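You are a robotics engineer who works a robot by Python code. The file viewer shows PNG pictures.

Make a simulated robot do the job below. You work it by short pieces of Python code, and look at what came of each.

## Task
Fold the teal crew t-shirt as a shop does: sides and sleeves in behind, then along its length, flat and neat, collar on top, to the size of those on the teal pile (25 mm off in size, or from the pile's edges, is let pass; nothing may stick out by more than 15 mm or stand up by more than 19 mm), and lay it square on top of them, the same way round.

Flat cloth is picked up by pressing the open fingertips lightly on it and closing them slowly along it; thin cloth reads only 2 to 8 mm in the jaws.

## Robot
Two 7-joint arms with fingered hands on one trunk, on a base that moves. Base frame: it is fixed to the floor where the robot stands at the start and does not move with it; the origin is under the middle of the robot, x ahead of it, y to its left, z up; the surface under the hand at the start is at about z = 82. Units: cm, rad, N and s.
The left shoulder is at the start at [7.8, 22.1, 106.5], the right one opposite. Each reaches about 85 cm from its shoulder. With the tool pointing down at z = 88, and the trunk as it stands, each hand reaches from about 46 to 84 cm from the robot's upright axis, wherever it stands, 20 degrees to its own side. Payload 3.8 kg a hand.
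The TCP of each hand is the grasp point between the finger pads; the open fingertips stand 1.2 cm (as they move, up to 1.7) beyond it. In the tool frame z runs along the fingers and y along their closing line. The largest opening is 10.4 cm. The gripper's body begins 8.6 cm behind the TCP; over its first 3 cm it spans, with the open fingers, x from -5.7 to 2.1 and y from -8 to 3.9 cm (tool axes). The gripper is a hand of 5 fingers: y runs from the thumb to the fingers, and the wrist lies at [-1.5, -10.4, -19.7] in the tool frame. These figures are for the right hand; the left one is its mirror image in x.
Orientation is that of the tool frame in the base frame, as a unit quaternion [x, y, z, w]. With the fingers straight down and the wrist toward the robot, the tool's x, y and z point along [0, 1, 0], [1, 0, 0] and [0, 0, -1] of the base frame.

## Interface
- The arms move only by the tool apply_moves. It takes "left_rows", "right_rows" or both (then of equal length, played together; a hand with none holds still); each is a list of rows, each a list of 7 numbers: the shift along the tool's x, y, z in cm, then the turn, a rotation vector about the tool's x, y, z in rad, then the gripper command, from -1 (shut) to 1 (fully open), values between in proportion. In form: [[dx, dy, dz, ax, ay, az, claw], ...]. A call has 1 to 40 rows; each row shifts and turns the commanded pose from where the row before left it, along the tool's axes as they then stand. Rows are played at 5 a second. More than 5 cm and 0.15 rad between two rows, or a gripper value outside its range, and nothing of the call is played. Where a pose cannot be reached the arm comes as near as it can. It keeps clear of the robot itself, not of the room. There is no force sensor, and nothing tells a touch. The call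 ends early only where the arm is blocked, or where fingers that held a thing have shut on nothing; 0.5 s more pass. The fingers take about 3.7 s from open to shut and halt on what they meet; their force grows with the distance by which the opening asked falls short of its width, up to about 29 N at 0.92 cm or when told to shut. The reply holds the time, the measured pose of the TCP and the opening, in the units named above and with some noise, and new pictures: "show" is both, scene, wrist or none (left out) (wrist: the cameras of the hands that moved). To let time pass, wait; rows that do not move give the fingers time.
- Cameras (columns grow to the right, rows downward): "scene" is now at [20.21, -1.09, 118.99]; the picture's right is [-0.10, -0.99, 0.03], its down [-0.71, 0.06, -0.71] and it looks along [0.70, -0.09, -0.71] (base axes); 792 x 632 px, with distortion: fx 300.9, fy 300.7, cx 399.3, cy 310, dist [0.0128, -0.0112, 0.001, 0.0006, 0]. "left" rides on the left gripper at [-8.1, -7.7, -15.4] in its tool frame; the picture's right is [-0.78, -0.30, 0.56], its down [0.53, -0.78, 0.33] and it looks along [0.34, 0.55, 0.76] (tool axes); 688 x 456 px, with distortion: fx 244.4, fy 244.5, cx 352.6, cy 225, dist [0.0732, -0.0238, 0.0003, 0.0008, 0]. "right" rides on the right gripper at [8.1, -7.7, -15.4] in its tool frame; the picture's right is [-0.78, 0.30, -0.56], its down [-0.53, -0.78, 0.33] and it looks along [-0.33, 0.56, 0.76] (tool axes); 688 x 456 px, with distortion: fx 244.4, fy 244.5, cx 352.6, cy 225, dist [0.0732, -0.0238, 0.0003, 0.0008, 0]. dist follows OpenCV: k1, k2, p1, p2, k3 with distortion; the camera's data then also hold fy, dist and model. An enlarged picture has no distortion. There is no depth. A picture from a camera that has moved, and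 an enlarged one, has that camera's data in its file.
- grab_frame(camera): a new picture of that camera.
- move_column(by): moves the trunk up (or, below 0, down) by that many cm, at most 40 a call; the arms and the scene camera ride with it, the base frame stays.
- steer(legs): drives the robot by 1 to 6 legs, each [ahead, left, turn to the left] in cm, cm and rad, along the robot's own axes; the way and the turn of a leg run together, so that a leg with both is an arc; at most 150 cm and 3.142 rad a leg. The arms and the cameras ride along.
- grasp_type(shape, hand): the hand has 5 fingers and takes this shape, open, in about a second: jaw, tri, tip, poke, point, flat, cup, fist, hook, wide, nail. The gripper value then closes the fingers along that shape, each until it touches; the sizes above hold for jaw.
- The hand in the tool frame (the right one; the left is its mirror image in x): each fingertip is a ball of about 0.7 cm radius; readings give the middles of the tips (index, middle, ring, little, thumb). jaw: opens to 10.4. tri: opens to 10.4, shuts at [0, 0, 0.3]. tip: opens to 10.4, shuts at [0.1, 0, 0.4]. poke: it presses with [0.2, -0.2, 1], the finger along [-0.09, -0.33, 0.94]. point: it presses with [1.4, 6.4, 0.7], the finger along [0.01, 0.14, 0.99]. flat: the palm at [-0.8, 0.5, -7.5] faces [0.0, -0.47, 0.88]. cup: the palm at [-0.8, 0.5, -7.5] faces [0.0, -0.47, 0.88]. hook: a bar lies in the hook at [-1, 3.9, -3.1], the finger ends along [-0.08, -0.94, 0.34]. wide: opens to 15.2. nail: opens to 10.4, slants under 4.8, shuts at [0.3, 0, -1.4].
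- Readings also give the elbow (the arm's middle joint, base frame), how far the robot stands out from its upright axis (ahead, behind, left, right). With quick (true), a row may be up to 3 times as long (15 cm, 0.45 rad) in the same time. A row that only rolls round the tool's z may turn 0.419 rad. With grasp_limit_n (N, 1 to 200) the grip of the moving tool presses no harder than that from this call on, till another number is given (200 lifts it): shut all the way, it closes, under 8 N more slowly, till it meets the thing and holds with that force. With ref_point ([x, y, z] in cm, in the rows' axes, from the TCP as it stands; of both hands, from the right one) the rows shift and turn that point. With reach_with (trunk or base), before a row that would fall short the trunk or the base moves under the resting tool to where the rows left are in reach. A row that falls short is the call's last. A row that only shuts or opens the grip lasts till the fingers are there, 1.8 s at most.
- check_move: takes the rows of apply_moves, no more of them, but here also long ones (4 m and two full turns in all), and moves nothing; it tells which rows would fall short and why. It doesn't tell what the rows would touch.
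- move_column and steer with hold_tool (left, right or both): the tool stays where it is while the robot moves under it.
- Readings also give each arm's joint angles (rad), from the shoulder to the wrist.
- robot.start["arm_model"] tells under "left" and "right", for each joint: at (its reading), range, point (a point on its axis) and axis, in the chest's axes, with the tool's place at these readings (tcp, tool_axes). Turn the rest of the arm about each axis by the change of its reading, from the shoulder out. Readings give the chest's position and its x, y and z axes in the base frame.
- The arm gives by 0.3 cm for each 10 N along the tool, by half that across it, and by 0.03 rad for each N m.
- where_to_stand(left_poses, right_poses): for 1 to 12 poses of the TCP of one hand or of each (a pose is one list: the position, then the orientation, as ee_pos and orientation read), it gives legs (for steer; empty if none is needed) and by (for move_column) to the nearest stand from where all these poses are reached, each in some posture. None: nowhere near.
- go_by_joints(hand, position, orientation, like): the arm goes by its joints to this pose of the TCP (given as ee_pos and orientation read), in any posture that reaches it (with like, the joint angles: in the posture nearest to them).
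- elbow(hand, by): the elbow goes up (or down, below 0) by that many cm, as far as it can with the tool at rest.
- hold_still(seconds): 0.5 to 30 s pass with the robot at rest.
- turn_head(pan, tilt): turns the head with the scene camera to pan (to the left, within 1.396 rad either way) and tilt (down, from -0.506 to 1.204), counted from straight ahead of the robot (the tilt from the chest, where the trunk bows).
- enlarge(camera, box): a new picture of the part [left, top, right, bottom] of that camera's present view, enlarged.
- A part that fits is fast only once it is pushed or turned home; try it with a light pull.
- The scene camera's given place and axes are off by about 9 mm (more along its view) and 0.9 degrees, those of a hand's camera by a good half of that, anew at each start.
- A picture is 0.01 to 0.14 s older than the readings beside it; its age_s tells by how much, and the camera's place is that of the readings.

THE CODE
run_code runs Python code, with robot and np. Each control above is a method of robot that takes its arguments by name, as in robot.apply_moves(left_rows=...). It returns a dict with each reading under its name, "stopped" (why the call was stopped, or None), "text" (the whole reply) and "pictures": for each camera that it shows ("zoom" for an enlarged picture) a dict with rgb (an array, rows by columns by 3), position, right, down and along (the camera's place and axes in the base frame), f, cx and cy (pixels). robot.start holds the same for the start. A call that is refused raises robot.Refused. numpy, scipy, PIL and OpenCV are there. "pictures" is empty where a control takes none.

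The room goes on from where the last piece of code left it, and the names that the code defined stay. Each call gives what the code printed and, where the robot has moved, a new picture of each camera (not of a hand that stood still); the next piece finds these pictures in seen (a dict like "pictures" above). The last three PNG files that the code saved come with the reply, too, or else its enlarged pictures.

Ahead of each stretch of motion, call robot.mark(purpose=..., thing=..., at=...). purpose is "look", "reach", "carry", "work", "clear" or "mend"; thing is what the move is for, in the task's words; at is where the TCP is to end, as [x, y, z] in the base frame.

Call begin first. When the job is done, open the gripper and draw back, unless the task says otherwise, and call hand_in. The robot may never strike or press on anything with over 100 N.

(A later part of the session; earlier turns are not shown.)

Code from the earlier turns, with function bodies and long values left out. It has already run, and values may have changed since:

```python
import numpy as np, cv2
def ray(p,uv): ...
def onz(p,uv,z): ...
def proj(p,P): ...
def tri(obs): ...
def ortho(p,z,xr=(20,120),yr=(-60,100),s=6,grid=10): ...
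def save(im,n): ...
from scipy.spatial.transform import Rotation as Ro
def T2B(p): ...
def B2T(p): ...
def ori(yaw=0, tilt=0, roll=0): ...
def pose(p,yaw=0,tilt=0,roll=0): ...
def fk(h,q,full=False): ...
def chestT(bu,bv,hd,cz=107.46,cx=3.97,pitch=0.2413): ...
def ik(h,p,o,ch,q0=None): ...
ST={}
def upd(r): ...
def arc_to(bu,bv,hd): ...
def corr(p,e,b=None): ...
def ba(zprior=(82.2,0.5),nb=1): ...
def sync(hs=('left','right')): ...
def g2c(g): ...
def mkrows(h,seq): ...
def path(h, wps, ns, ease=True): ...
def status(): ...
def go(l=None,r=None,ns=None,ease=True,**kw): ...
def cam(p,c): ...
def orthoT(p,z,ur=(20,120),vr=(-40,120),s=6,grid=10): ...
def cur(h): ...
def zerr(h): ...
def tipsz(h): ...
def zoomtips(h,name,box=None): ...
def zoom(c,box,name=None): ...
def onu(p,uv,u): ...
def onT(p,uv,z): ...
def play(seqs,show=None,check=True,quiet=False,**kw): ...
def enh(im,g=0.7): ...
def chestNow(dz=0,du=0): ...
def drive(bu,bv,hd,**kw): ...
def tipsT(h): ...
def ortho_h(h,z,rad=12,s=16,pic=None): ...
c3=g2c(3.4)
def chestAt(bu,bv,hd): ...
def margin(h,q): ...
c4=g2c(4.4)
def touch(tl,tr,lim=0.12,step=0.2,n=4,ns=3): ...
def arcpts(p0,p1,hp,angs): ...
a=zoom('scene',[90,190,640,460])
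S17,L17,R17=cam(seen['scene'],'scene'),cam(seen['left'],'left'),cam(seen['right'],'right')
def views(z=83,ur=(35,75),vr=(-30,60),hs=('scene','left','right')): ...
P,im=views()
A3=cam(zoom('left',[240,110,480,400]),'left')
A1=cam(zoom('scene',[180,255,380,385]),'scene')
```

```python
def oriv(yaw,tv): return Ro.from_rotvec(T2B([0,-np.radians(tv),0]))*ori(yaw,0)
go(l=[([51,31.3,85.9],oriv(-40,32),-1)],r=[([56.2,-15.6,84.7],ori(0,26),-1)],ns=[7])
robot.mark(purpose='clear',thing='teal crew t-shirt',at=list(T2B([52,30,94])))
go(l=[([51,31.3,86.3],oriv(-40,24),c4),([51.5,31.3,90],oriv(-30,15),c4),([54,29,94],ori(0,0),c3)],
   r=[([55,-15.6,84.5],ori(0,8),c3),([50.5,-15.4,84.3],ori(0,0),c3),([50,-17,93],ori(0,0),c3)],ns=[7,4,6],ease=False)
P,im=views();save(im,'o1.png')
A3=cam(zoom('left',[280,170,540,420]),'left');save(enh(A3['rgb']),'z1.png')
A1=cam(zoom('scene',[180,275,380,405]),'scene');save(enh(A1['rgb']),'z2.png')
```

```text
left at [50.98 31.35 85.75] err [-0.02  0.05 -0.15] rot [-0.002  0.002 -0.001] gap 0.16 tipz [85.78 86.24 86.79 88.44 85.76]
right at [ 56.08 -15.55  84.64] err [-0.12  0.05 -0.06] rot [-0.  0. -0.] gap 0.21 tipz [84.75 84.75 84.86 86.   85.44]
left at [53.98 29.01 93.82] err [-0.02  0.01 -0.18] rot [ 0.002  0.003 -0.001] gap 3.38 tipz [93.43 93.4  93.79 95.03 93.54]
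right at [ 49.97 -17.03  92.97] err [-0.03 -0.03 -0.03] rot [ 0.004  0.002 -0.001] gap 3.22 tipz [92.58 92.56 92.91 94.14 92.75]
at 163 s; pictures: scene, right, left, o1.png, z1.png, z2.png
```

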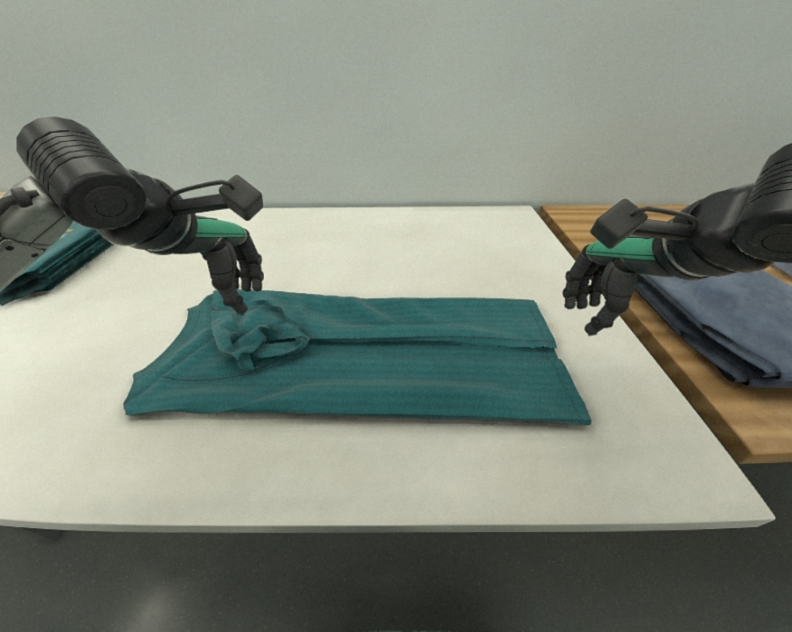

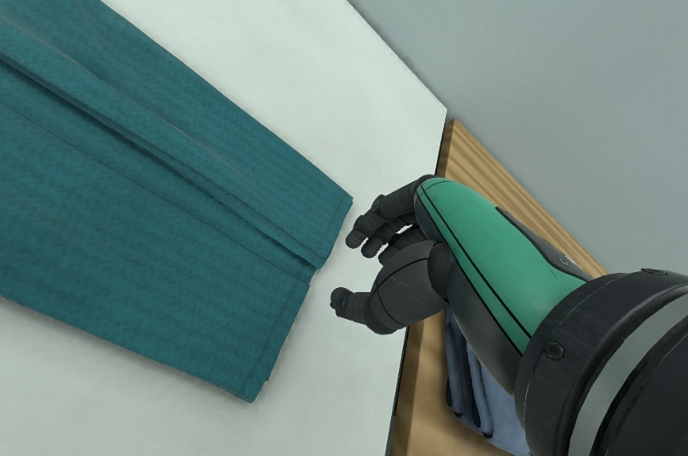

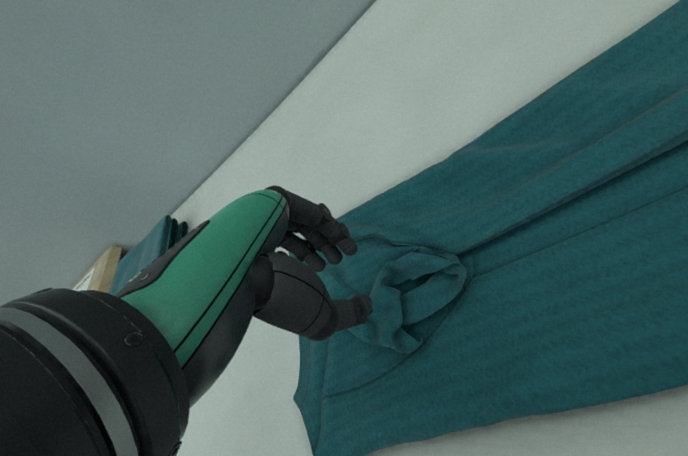

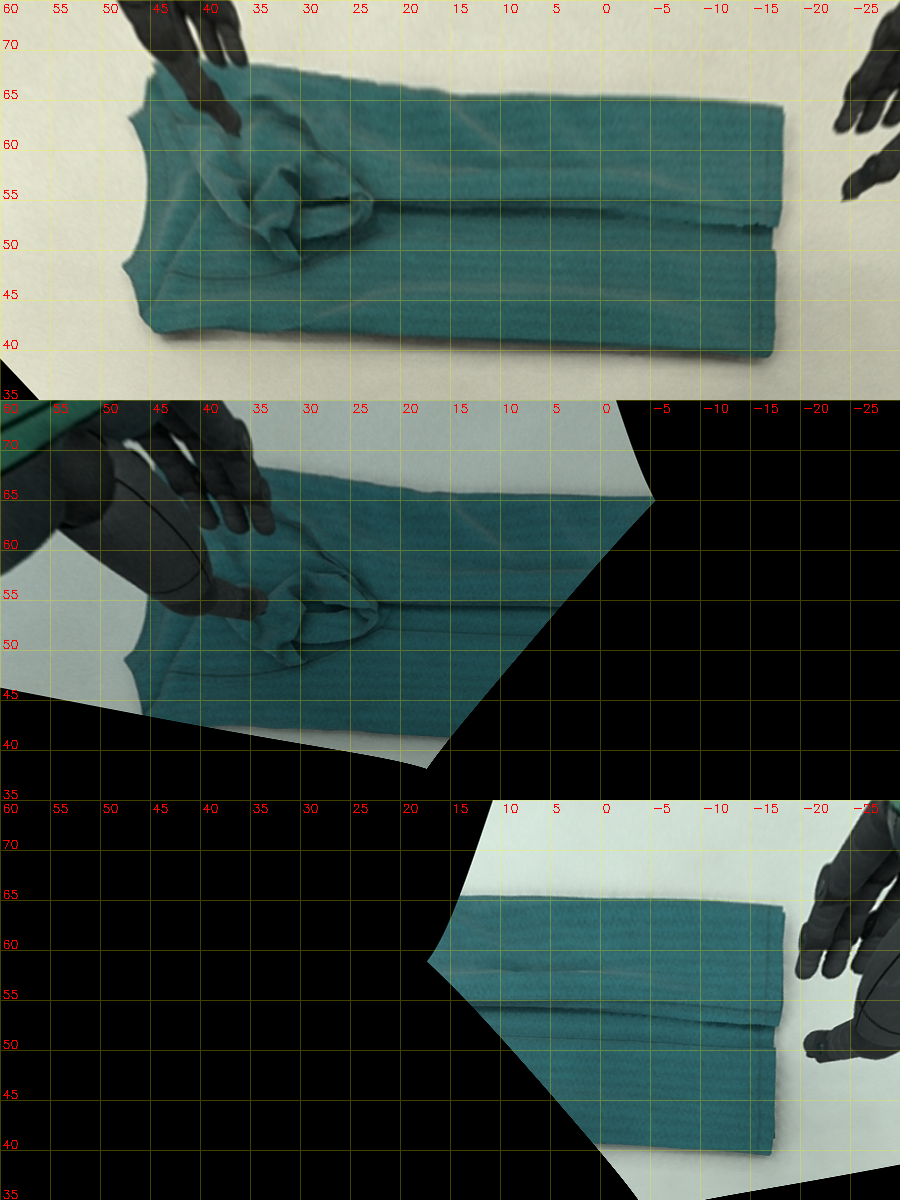

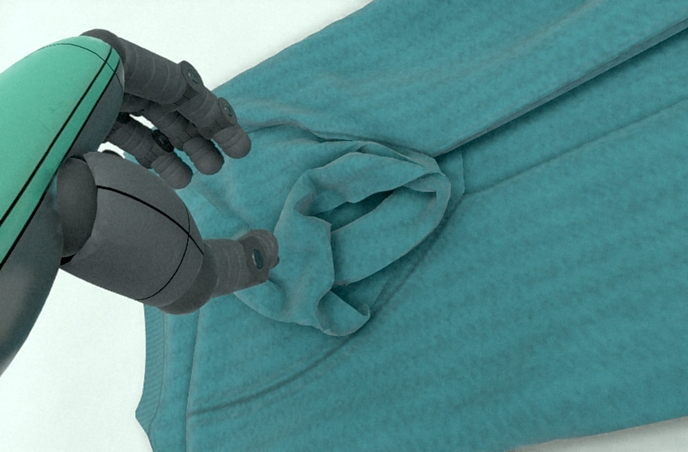

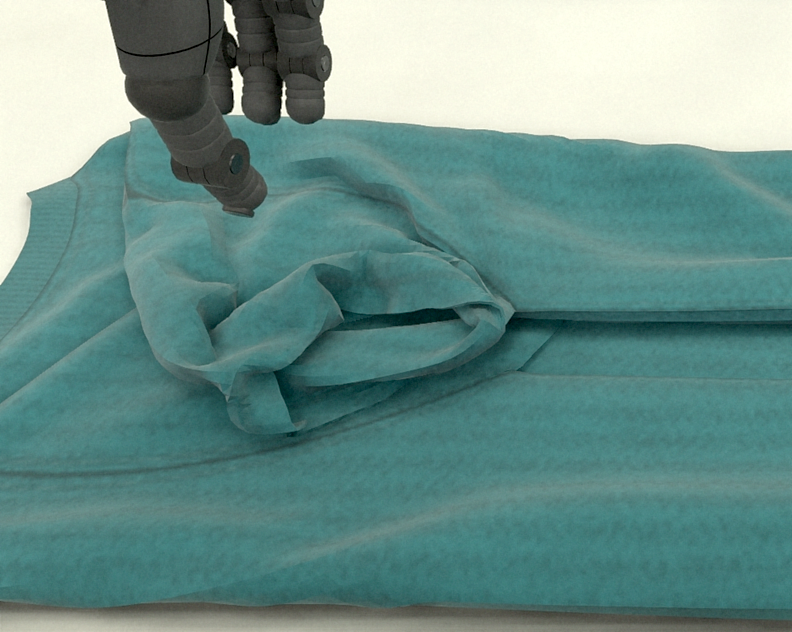

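```python
from scipy.ndimage import uniform_filter, median_filter
def heightmap(pics,ur,vr,zr,s=8,win=13,dz=0.1):
    us=np.arange(ur[1],ur[0],-1/s);vs=np.arange(vr[1],vr[0],-1/s);U,W=np.meshgrid(us,vs,indexing='ij')
    G=[]
    for p in pics:
        g=np.log(p['rgb'][...,1].astype(np.float32)+5);G.append(cv2.GaussianBlur(g,(0,0),1.0))
    zs=np.arange(zr[0],zr[1],dz);sc=[]
    for z in zs:
        X=T2B(np.stack([U.ravel(),W.ravel(),np.full(U.size,z)],1));I=[]
        for p,g in zip(pics,G):
            q=proj(p,X).astype(np.float32);a=cv2.remap(g,q[:,0].reshape(U.shape),q[:,1].reshape(U.shape),cv2.INTER_LINEAR)
            a=a-cv2.GaussianBlur(a,(0,0),s*0.6);a=a/np.sqrt(cv2.GaussianBlur(a*a,(0,0),s*0.8)+1e-5);I.append(a)
        c=0;n=0
        for i in range(len(I)):
            for j in range(i): c=c+cv2.GaussianBlur(I[i]*I[j],(0,0),win/2.5);n+=1
        sc.append(c/n)
    sc=np.array(sc);k=sc.argmax(0);return zs[k],sc.max(0),us,vs
def showH(H,C,us,vs,z0,z1,thr=0.25,k=2):
    im=cv2.applyColorMap((np.clip((H-z0)/(z1-z0),0,1)*255).astype(np.uint8),cv2.COLORMAP_TURBO)[...,::-1].copy();im[C<thr]=90
    im=np.ascontiguousarray(cv2.resize(im,None,fx=k,fy=k,interpolation=cv2.INTER_NEAREST));s=k/abs(us[1]-us[0])
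    for u in np.arange(np.ceil(us.min()/3)*3,us.max(),3):
        for v in np.arange(np.ceil(vs.min()/3)*3,vs.max(),3):
            i=np.abs(us-u).argmin();j=np.abs(vs-v).argmin()
            if C[i,j]>thr: cv2.putText(im,'%.1f'%H[i,j],(int(j*k)-14,int(i*k)+4),0,0.38,(0,0,0),1)
    for u in np.arange(np.ceil(us.min()/6)*6,us.max(),6): cv2.putText(im,'%d'%u,(0,int((us[0]-u)*s)+4),0,0.45,(255,255,255),1)
    for v in np.arange(np.ceil(vs.min()/6)*6,vs.max(),6): cv2.putText(im,'%d'%v,(int((vs[0]-v)*s)-8,12),0,0.45,(255,255,255),1)
    return im
H,C,us,vs=heightmap([A1,A3],(40,70),(12,48),(81,88.5))
save(np.hstack([showH(H,C,us,vs,82,87),enh(orthoT(A3,84.5,(40,70),(12,48),16,3))]),'h.png')
for n,o in {'top':[(A1,(313,264)),(A3,(306,171))],'kink':[(A1,(343,318)),(A3,(329,223))],'tip':[(A1,(303,425)),(A3,(370,315))],'corner':[(A1,(505,322)),(A3,(447,180))],'pit':[(A1,(513,312)),(A3,(436,157))],'t2':[(A1,(236,371)),(A3,(318,303))]}.items():
    X,e=tri(o);print(n,B2T(X).round(1),e)
```

```text
top [56.7 29.9 84.8] [np.float64(1.1), np.float64(1.1)]
kink [54.  29.2 83.9] [np.float64(0.02), np.float64(0.02)]
tip [48.8 29.2 83.5] [np.float64(0.01), np.float64(0.01)]
corner [52.8 22.1 84.7] [np.float64(0.02), np.float64(0.02)]
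pit [54.4 22.2 83.7] [np.float64(0.14), np.float64(0.14)]
t2 [50.  31.3 85.3] [np.float64(0.26), np.float64(0.26)]
at 163 s; pictures: h.png
```

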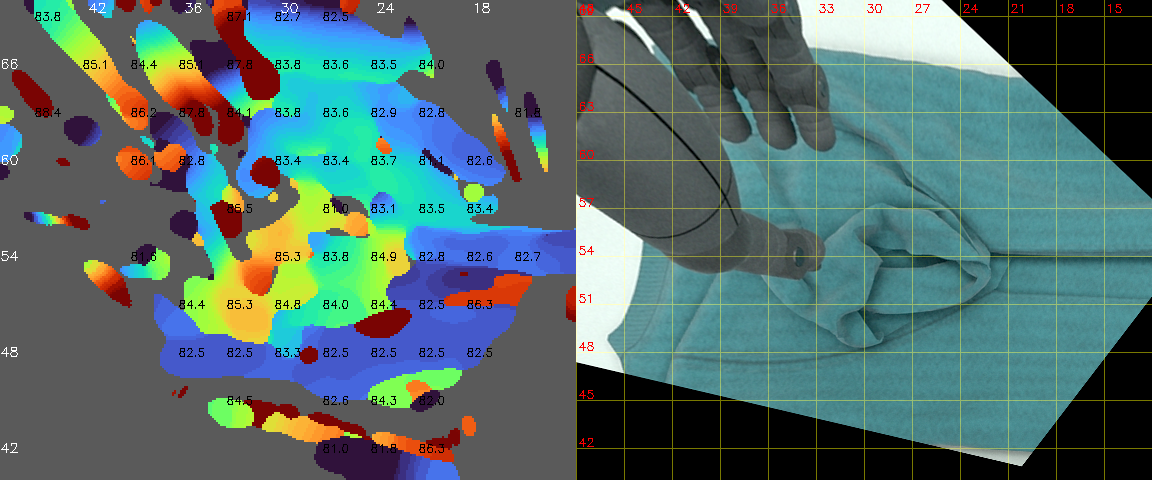

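```python
robot.mark(purpose='mend',thing='teal crew t-shirt, bunched sleeve',at=list(T2B([49.4,30.4,84.3])))
c6=g2c(3.4)
go(l=[([49.8,30.3,88.5],ori(-15),c6),([49.4,30.4,84.3],ori(-15),c6)],ns=[4,4],quiet=True)
go(l=[([49.4,30.4,84.3],ori(-15),-1)],ns=[7],ease=False)
go(l=[([48.2,31.6,85.3],ori(-15),-1),([46.3,33.4,85.0],ori(-15),-1)],ns=[3,4])
P,im=views(hs=('scene','left'));save(im,'o1.png')
A3=cam(zoom('left',[280,130,540,380]),'left');save(enh(A3['rgb']),'z1.png')
A1=cam(zoom('scene',[160,275,360,405]),'scene');save(enh(A1['rgb']),'z2.png')
```

```text
left at [49.48 30.47 84.13] err [ 0.08  0.07 -0.17] rot [ 0.005 -0.004  0.004] gap 0.74 tipz [83.76 83.81 84.05 85.43 84.23]
right at [ 49.95 -17.02  92.93] err [-0.05 -0.02 -0.07] rot [ 0.004  0.002 -0.001] gap 3.22 tipz [92.54 92.52 92.87 94.1  92.71]
left at [46.32 33.48 84.86] err [ 0.02  0.08 -0.14] rot [ 0.005 -0.004  0.005] gap 0.12 tipz [84.51 84.46 84.82 86.1  85.35]
right at [ 49.95 -17.02  92.93] err [-0.05 -0.02 -0.07] rot [ 0.004  0.002 -0.001] gap 3.22 tipz [92.54 92.52 92.87 94.1  92.71]
at 169 s; pictures: scene, left, o1.png, z1.png, z2.png
```

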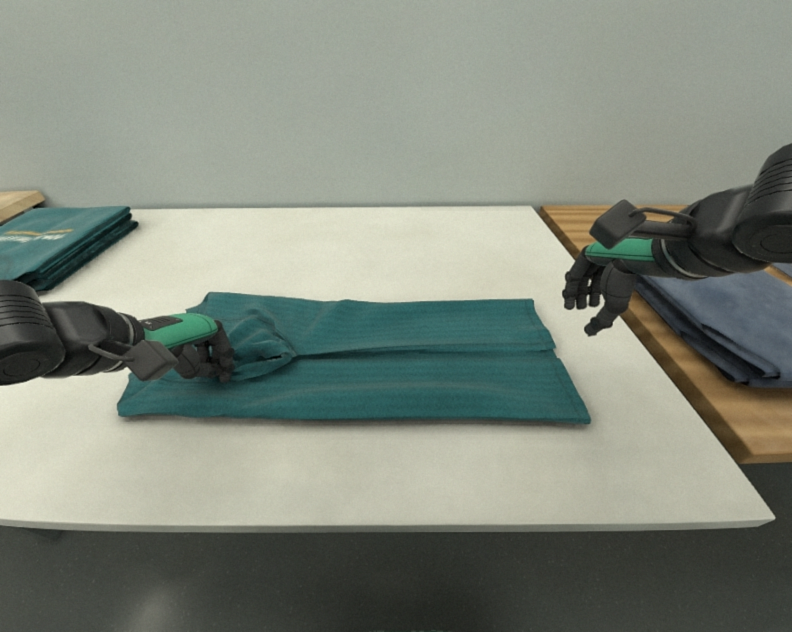

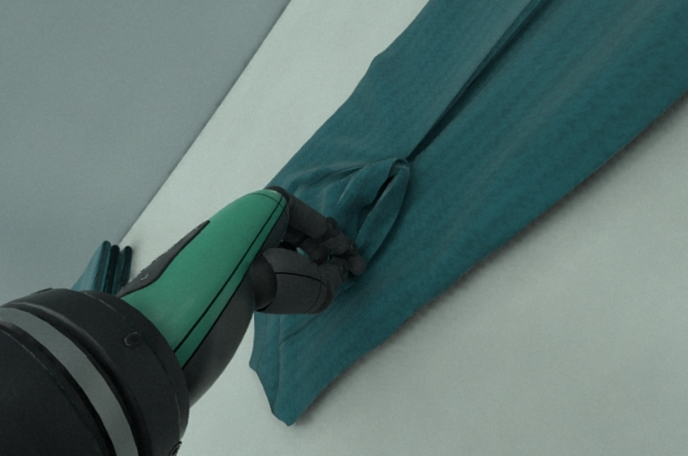

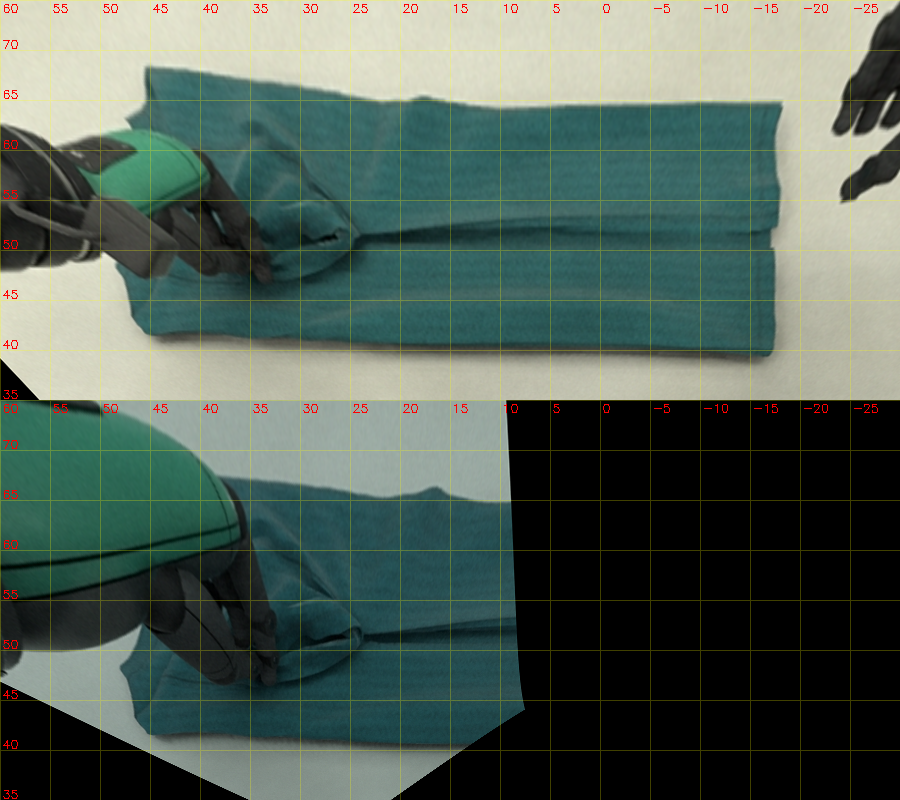

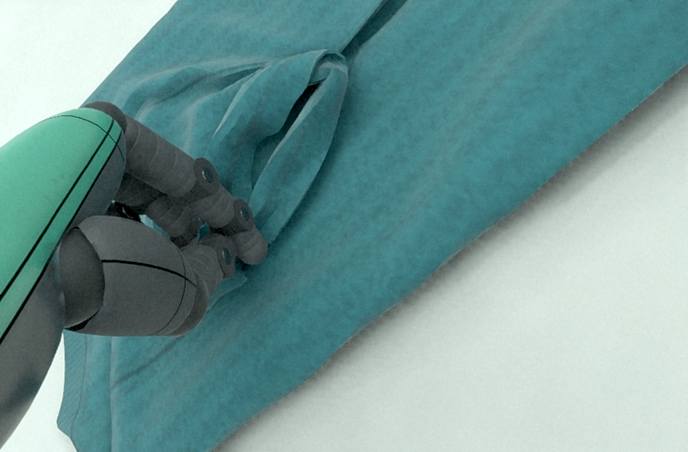

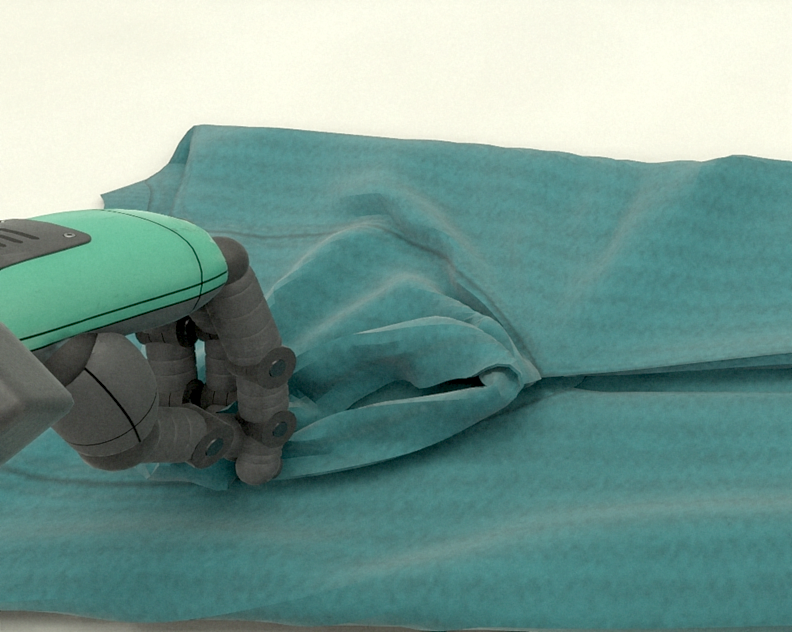

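```python
go(l=[([48.4,32.4,84.5],ori(-15),-1)],ns=[4],quiet=True)
go(l=[([48.4,32.4,84.7],ori(-15),g2c(2.8)),([48.4,32,89],ori(-12),c4),([48,29,96],ori(-5,10),1.0)],ns=[5,3,6],ease=False)
r=upd(robot.grasp_type(shape='flat',hand='left'));print(ST['left_fingertips'],ST['left_finger_gap'])
P,im=views(hs=('scene','left'));save(im,'o1.png')
A3=cam(zoom('left',[280,130,540,380]),'left');save(enh(A3['rgb']),'z1.png')
A1=cam(zoom('scene',[160,275,360,405]),'scene');save(enh(A1['rgb']),'z2.png')
```

```text
left at [48.01 28.97 95.81] err [ 0.01 -0.03 -0.19] rot [ 0.002 -0.003  0.004] gap 9.71 tipz [96.49 96.4  96.76 98.52 94.54]
right at [ 49.98 -17.02  92.96] err [-0.02 -0.02 -0.04] rot [ 0.004  0.002 -0.001] gap 3.22 tipz [92.57 92.55 92.9  94.13 92.74]
[[-1.15, 9.4, -2.06], [1.11, 10.13, -1.51], [3.23, 9.57, -2.15], [5.37, 7.32, -3.21], [-4.57, 5.24, -4.55]] 0.0
at 176 s; pictures: scene, left, o1.png, z1.png, z2.png
```

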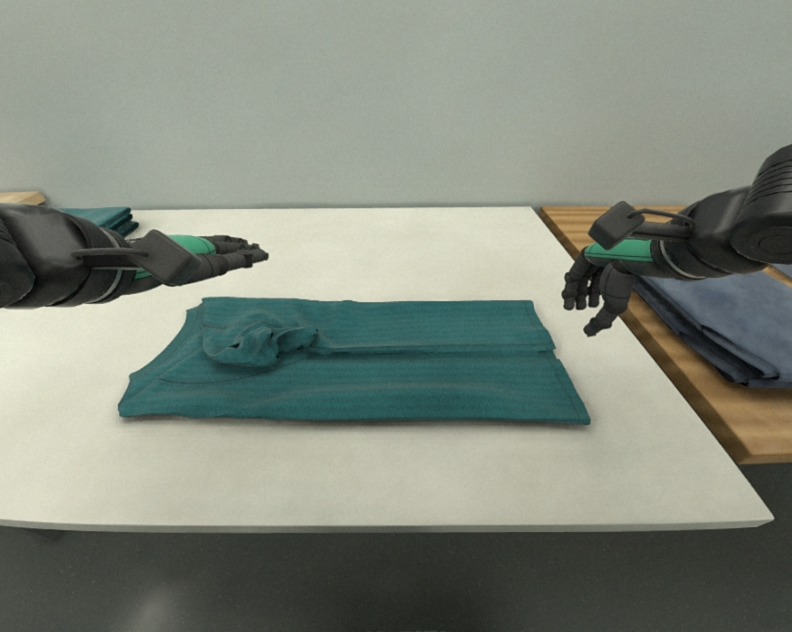

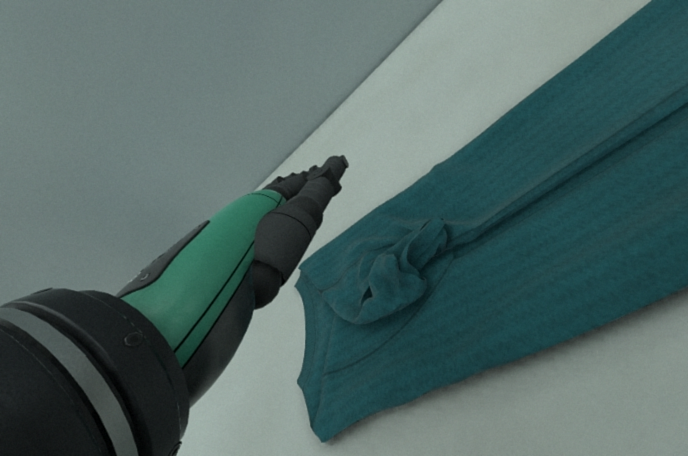

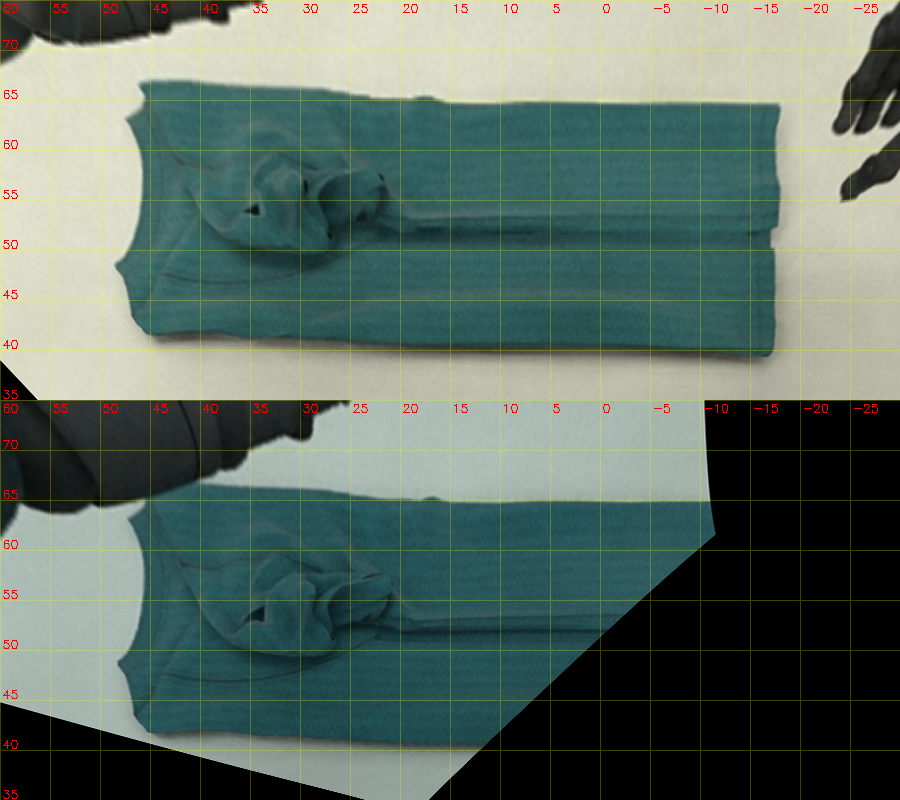

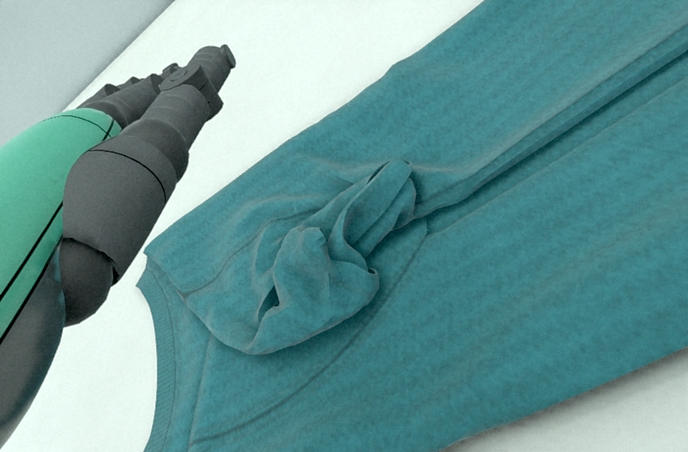

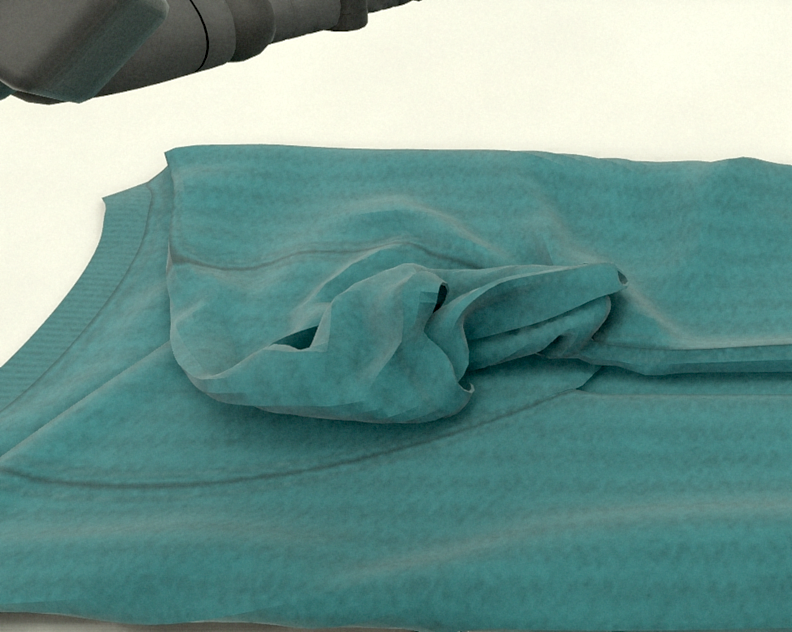

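```python
A3=cam(zoom('left',[325,205,475,335]),'left');save(enh(A3['rgb']),'z1.png')
A1=cam(zoom('scene',[195,295,330,390]),'scene');save(enh(A1['rgb']),'z2.png')
H,C,us,vs=heightmap([A1,A3],(44,66),(16,44),(81.5,88.5),s=10,win=11)
save(np.hstack([showH(H,C,us,vs,82,87),enh(orthoT(A3,84.5,(44,66),(16,44),20,3))]),'h.png')
```

```text
at 176 s; pictures: z1.png, z2.png, h.png
```

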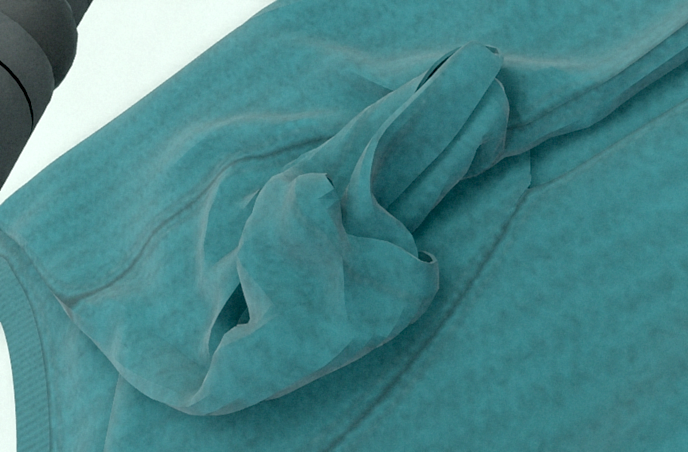

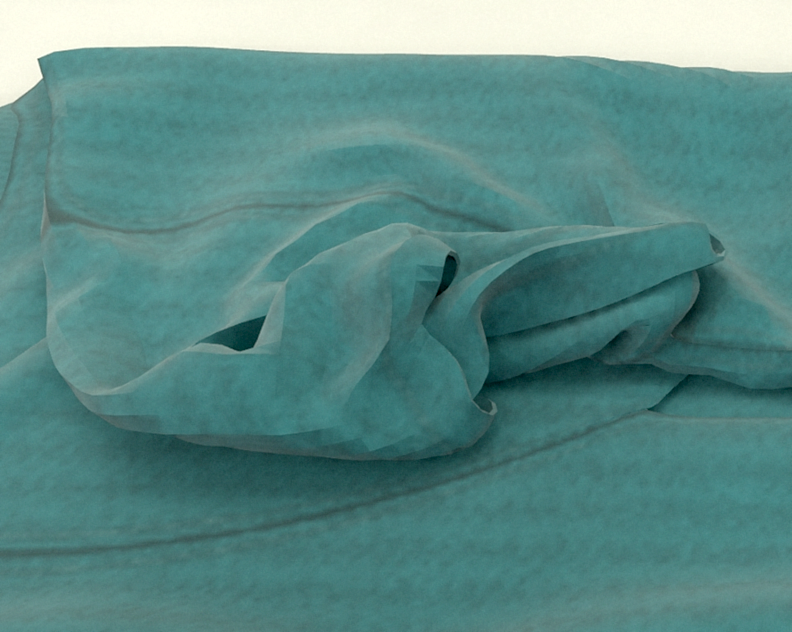

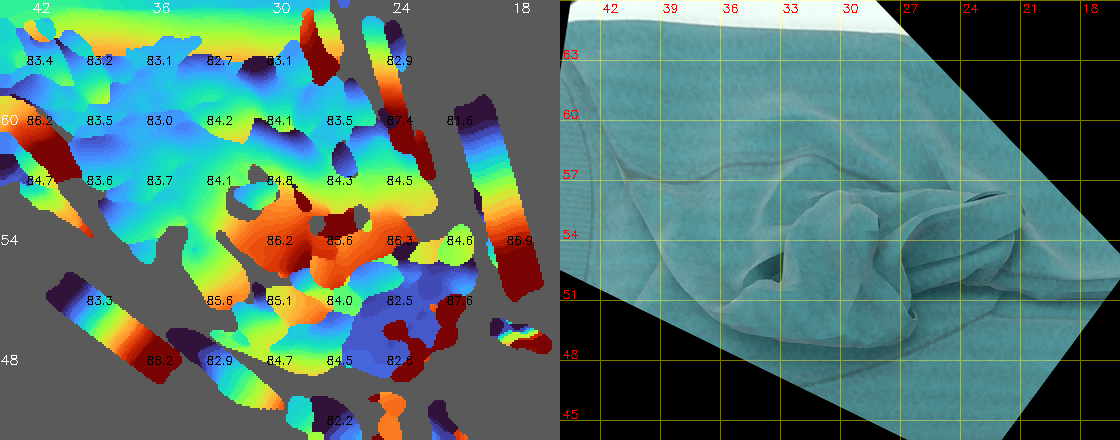

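```python
sync()
FM=np.array([1.11,10.13,-1.51])
def bytip(p,o,off=FM): return np.array(p,float)-B2T(o.apply(off))
robot.mark(purpose='mend',thing='teal crew t-shirt, smooth the sleeve',at=list(T2B([63,26,83.7])))
oc=ori(0,-27);op=ori(60,18)
sl=path('left',[(bytip([58.5,30.5,95],oc),oc,1.0),(bytip([58.5,30.5,91],oc),oc,1.0)],[12,4])
sr=path('right',[([62,18,92],op,-0.9),([63,25.5,85],op,-0.9)],[12,4])
print(robot.check_move(left_rows=mkrows('left',sl),right_rows=mkrows('right',sr))['text'])
```

```text
every row is in reach
left fingertips at the last pose, as now bent (base frame): [[64.6, 3.8, 92.0], [66.3, 5.6, 91.2], [66.6, 7.9, 92.0], [65.7, 10.5, 93.8], [61.3, 2.1, 95.9]]
right fingertips at the last pose, as now bent (base frame): [[69.5, 1.5, 85.3], [70.5, 0.1, 85.3], [71.5, -1.2, 85.7], [72.2, -2.6, 86.9], [66.1, -1.9, 83.9]]
at 176 s; pictures: scene
```

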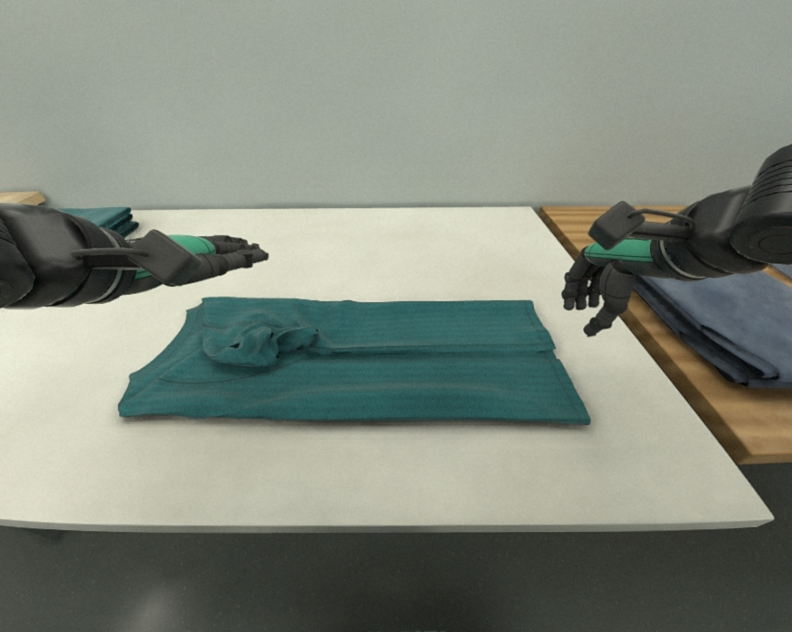

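```python
play({'left':sl,'right':sr})
Z0={'left':0.0,'right':0.0}
touch(None,[63,25.5,83.6],lim=0.08,step=0.15,n=5,ns=2)
print(tipsT('left').round(1),tipsT('right').round(1))
a=zoom('scene',[170,230,400,400]);save(enh(a['rgb']),'z2.png')
```

```text
left at [48.8  29.43 94.25] err [ 0.01  0.04 -0.  ] rot [-0.001  0.    -0.003] gap 0.0 tipz [92.13 91.3  91.96 93.87 95.87]
right at [63.02 25.47 84.84] err [ 0.02 -0.03 -0.16] rot [-0.001 -0.002  0.002] gap 0.53 tipz [84.77 84.83 85.25 86.45 84.14]
left at [48.77 29.41 94.27] err [-0.02  0.02  0.02] rot [-0.001  0.    -0.003] gap 0.0 tipz [92.15 91.32 91.98 93.89 95.89]
right at [63.04 25.38 83.67] err [ 0.04 -0.12  0.07] rot [ 0.001 -0.002  0.002] gap 0.53 tipz [83.61 83.67 84.08 85.28 83.15]
left at [48.76 29.4  94.29] err [-0.03  0.01  0.04] rot [-0.001  0.    -0.003] gap 0.0 tipz [92.17 91.34 92.   93.91 95.91]
right at [63.06 25.33 83.63] err [ 0.06 -0.17  0.18] rot [ 0.001 -0.002 -0.   ] gap 0.41 tipz [83.57 83.63 84.04 85.24 83.07]
[[58.5 28.2 92.2]
 [59.1 30.5 91.3]
 [58.5 32.7 92. ]
 [56.8 34.8 93.9]
 [56.  25.4 95.9]] [[63.1 26.6 83.6]
 [64.6 25.7 83.6]
 [65.9 24.8 84. ]
 [67.1 23.9 85.2]
 [62.7 24.6 83.1]]
at 181 s; pictures: scene, right, left, z2.png
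```

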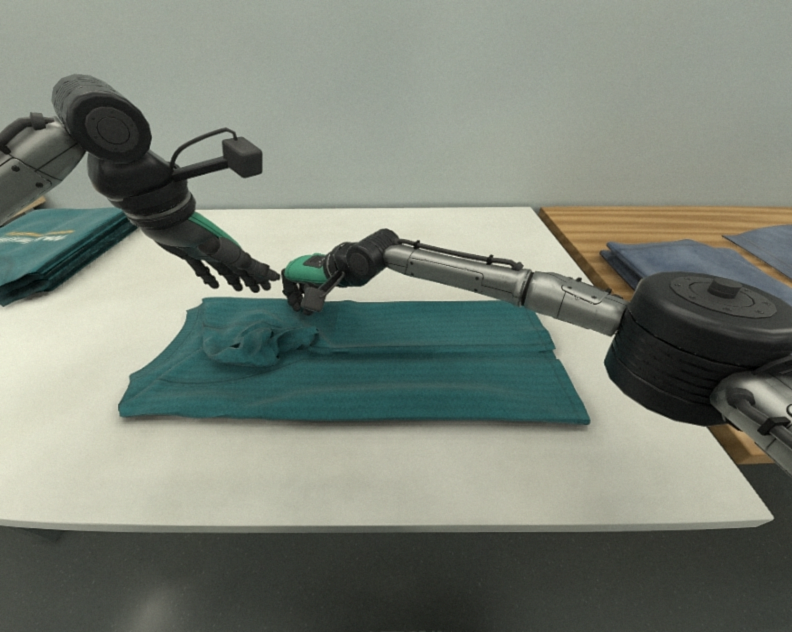

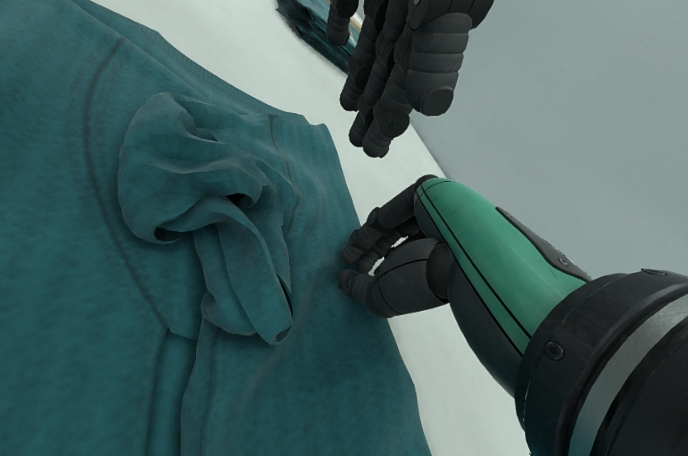

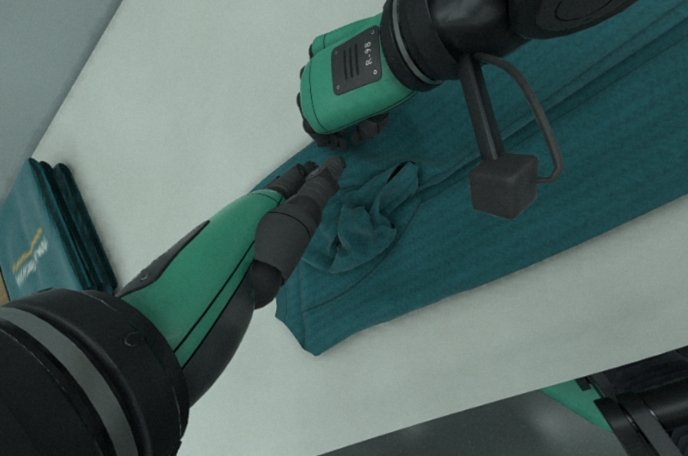

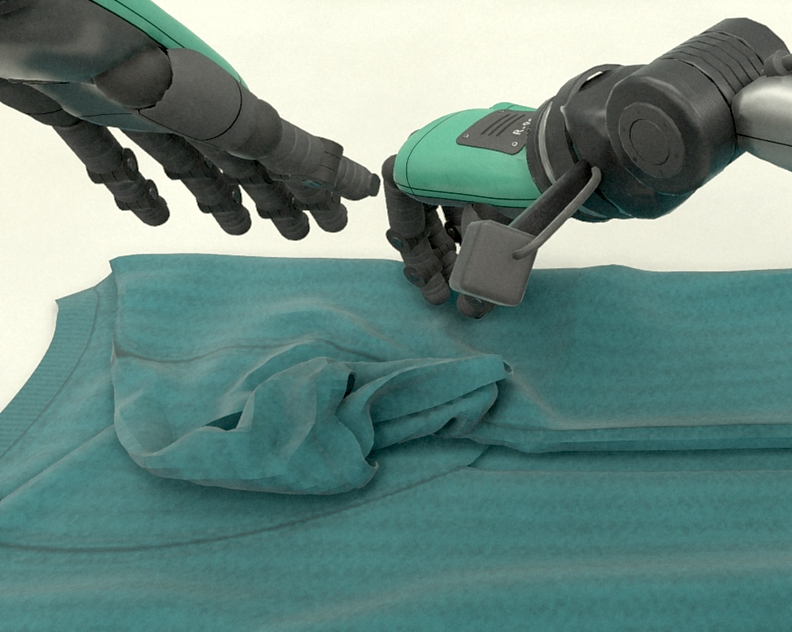

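```python
FM=np.array(ST['left_fingertips'][1]);print(FM)
go(l=[(bytip([58.6,29.8,86],oc,FM),oc,1.0),(bytip([58,29.6,84.2],oc,FM),oc,1.0),(bytip([51,30,84.1],oc,FM),oc,1.0),(bytip([43,31,83.9],oc,FM),oc,1.0),(bytip([42,30,89],oc,FM),oc,1.0)],ns=[3,2,7,7,3])
a=zoom('scene',[170,280,360,410]);save(enh(a['rgb']),'z2.png')
a=zoom('right',[0,30,380,400]);save(enh(a['rgb']),'z1.png')
```

```text
[ 1.1  10.57 -2.08]
CHECK: left hand would fall short: row 20 (row 20: joint 4 at its end (1 is at the shoulder); short by 1.9 cm and 0.0 rad; another posture of the arm reaches the last pose; with reach_with the robot looks for a place from which the rows are in reach)
left fingertips at the last pose, as now bent (base frame): [[48.8, 9.9, 89.9], [50.3, 11.8, 89.0], [50.6, 14.1, 89.7], [49.8, 16.7, 91.6], [45.4, 8.3, 93.6]]
Traceback (most recent call last):
  File "code76", line 3, in <module>
    go(l=[(bytip([58.6,29.8,86],oc,FM),oc,1.0),(bytip([58,29.6,84.2],oc,FM),oc,1.0),(bytip([51,30,84.1],oc,FM),oc,1.0),(bytip([43,31,83.9],oc,FM),oc,1.0),(bytip([42,30,89],oc,FM),oc,1.0)],ns=[3,2,7,7,3])
    ~~^^^^^^^^^^^^^^^^^^^^^^^^^^^^^^^^^^^^^^^^^^^^^^^^^^^^^^^^^^^^^^^^^^^^^^^^^^^^^^^^^^^^^^^^^^^^^^^^^^^^^^^^^^^^^^^^^^^^^^^^^^^^^^^^^^^^^^^^^^^^^^^^^^^^^^^^^^^^^^^^^^^^^^^^^^^^^^^^^^^^^^^^^^^^^^^^^^^^^
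  File "code10", line 50, in go
    return play(s,**kw)
  File "code19", line 8, in play
    if not c['text'].startswith('every row is in reach'): print('CHECK:',c['text']);raise RuntimeError('check')
                                                                                    ^^^^^^^^^^^^^^^^^^^^^^^^^^^
RuntimeError: check
at 181 s; pictures: scene
```

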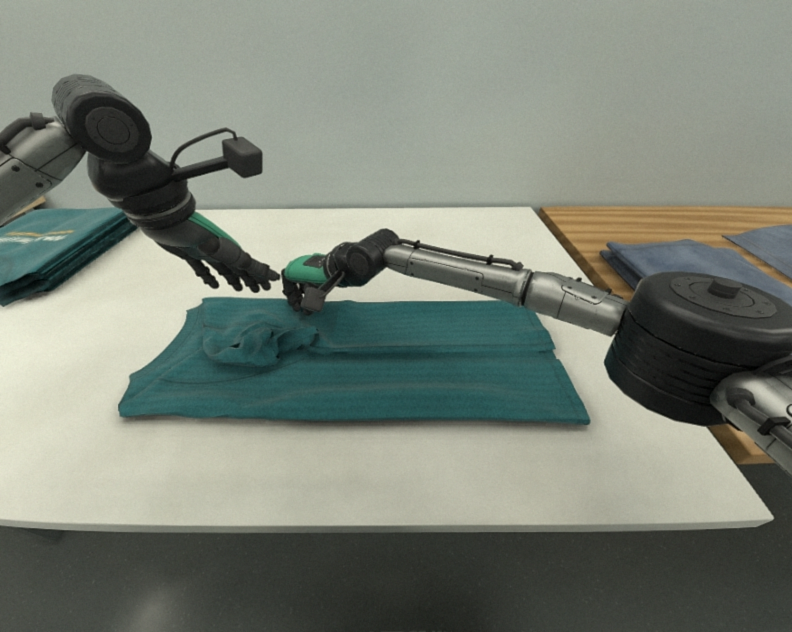

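```python
def ok(seqs):
    t=robot.check_move(**{h+'_rows':mkrows(h,s) for h,s in seqs.items()})['text'];return t.startswith('every'),t.split('\n')[0]
for te in(-33,-38,-42):
    o2=ori(0,(te-27)/2);o3=ori(0,te)
    sl=path('left',[(bytip([58.6,29.8,86],oc,FM),oc,1.0),(bytip([58,29.6,84.2],oc,FM),oc,1.0),(bytip([51,30,84.1],o2,FM),o2,1.0),(bytip([43,31,83.9],o3,FM),o3,1.0),(bytip([43,31,88],o3,FM),o3,1.0)],[3,2,7,7,3])
    k,t=ok({'left':sl});print(te,t)
    if k: break
play({'left':sl})
a=zoom('scene',[170,280,360,410]);save(enh(a['rgb']),'z2.png')
a=zoom('right',[0,30,380,400]);save(enh(a['rgb']),'z1.png')
```

```text
-33 every row is in reach
left at [32.98 29.98 92.11] err [-0.02  0.08  0.1 ] rot [ 0.003 -0.005 -0.003] gap 0.0 tipz [89.04 88.15 88.88 90.96 92.99]
right at [63.08 25.4  83.71] err [ 0.08 -0.1   0.26] rot [ 0.001 -0.002  0.002] gap 0.44 tipz [83.65 83.71 84.12 85.32 83.12]
at 186 s; pictures: scene, left, z2.png, z1.png
```

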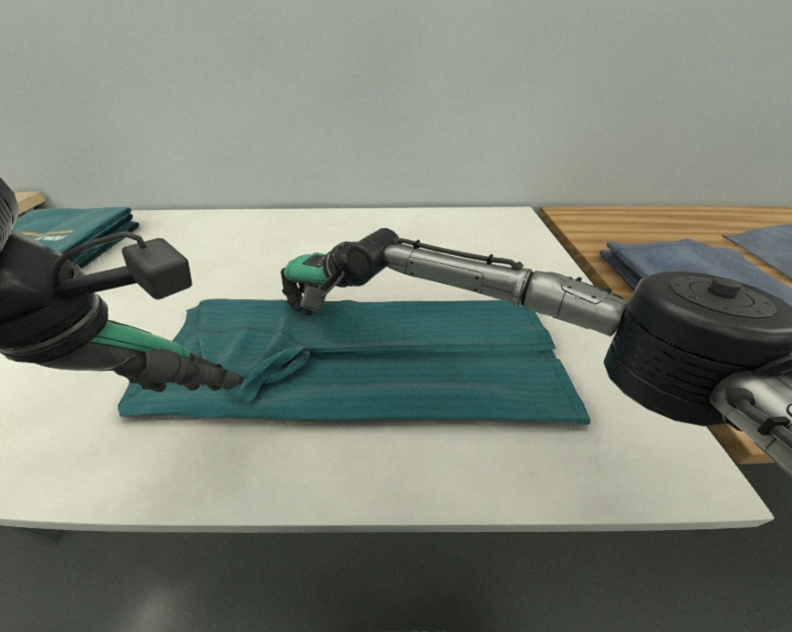

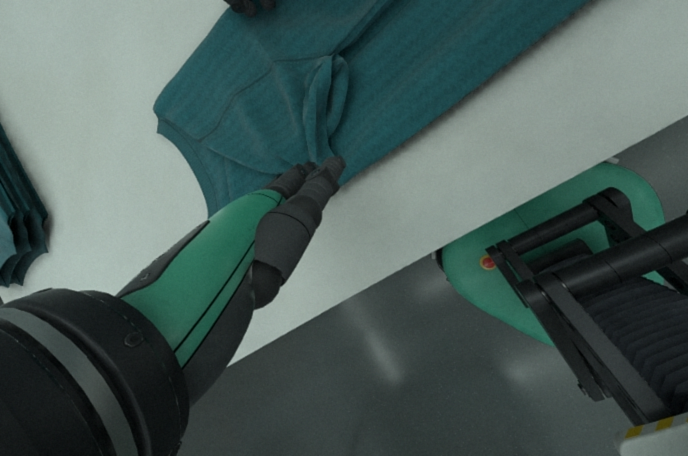

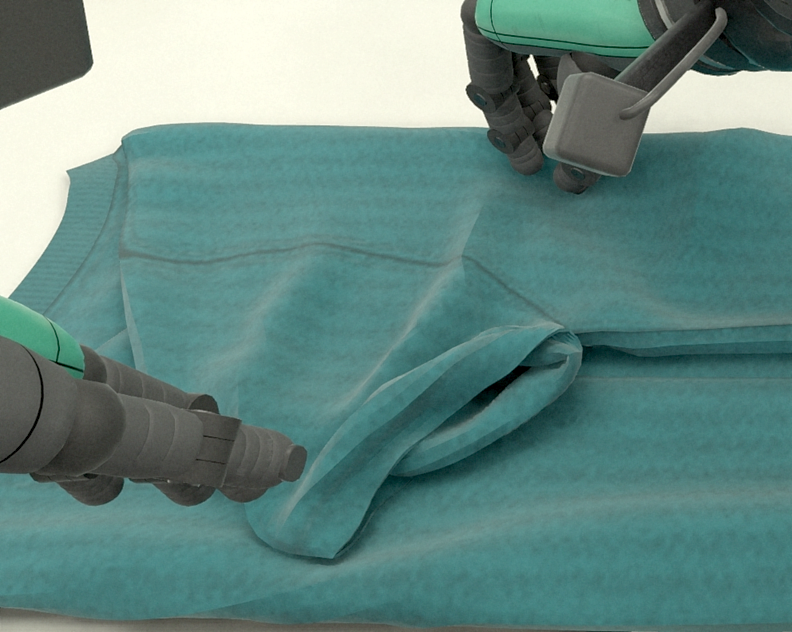

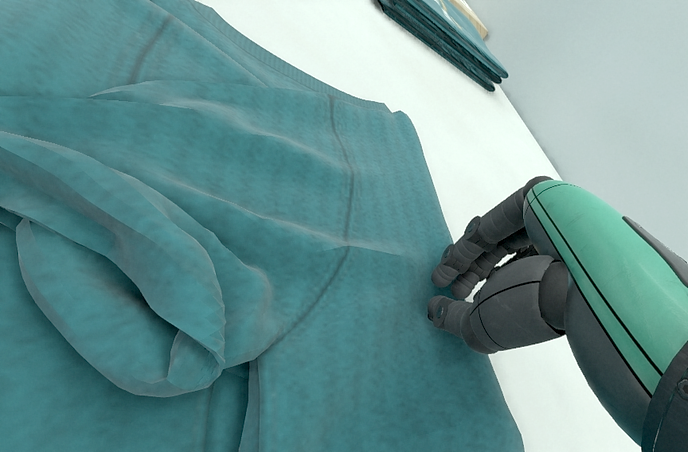

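```python
A1=cam(zoom('scene',[200,310,330,410]),'scene');A2=cam(zoom('right',[0,120,240,360]),'right');A3=cam(zoom('left',[190,0,400,200]),'left')
H,C,us,vs=heightmap([A1,A3],(38,64),(14,44),(81.5,87.5),s=10,win=11)
save(np.hstack([showH(H,C,us,vs,82,87),enh(orthoT(A3,84,(38,64),(14,44),20,3))]),'h.png')
print(B2T(A2['position']))
for yw in(0,-20,-35,-50):
    o1=ori(yw,-27);o3=ori(yw,-33)
    sl=path('left',[(bytip([52,26,91],o1,FM),o1,1.0),(bytip([55.5,24,87],o1,FM),o1,1.0),(bytip([55,23.6,84.0],o1,FM),o1,1.0),(bytip([44,21.5,83.8],o3,FM),o3,1.0),(bytip([44,22,88],o3,FM),o3,1.0)],[7,3,2,10,3])
    print(yw,ok({'left':sl}))
```

```text
[49.59355058 18.59582579 95.95695864]
0 (True, 'every row is in reach')
-20 (True, 'every row is in reach')
-35 (True, 'every row is in reach')
-50 (True, 'every row is in reach')
at 186 s; pictures: scene, h.png
```

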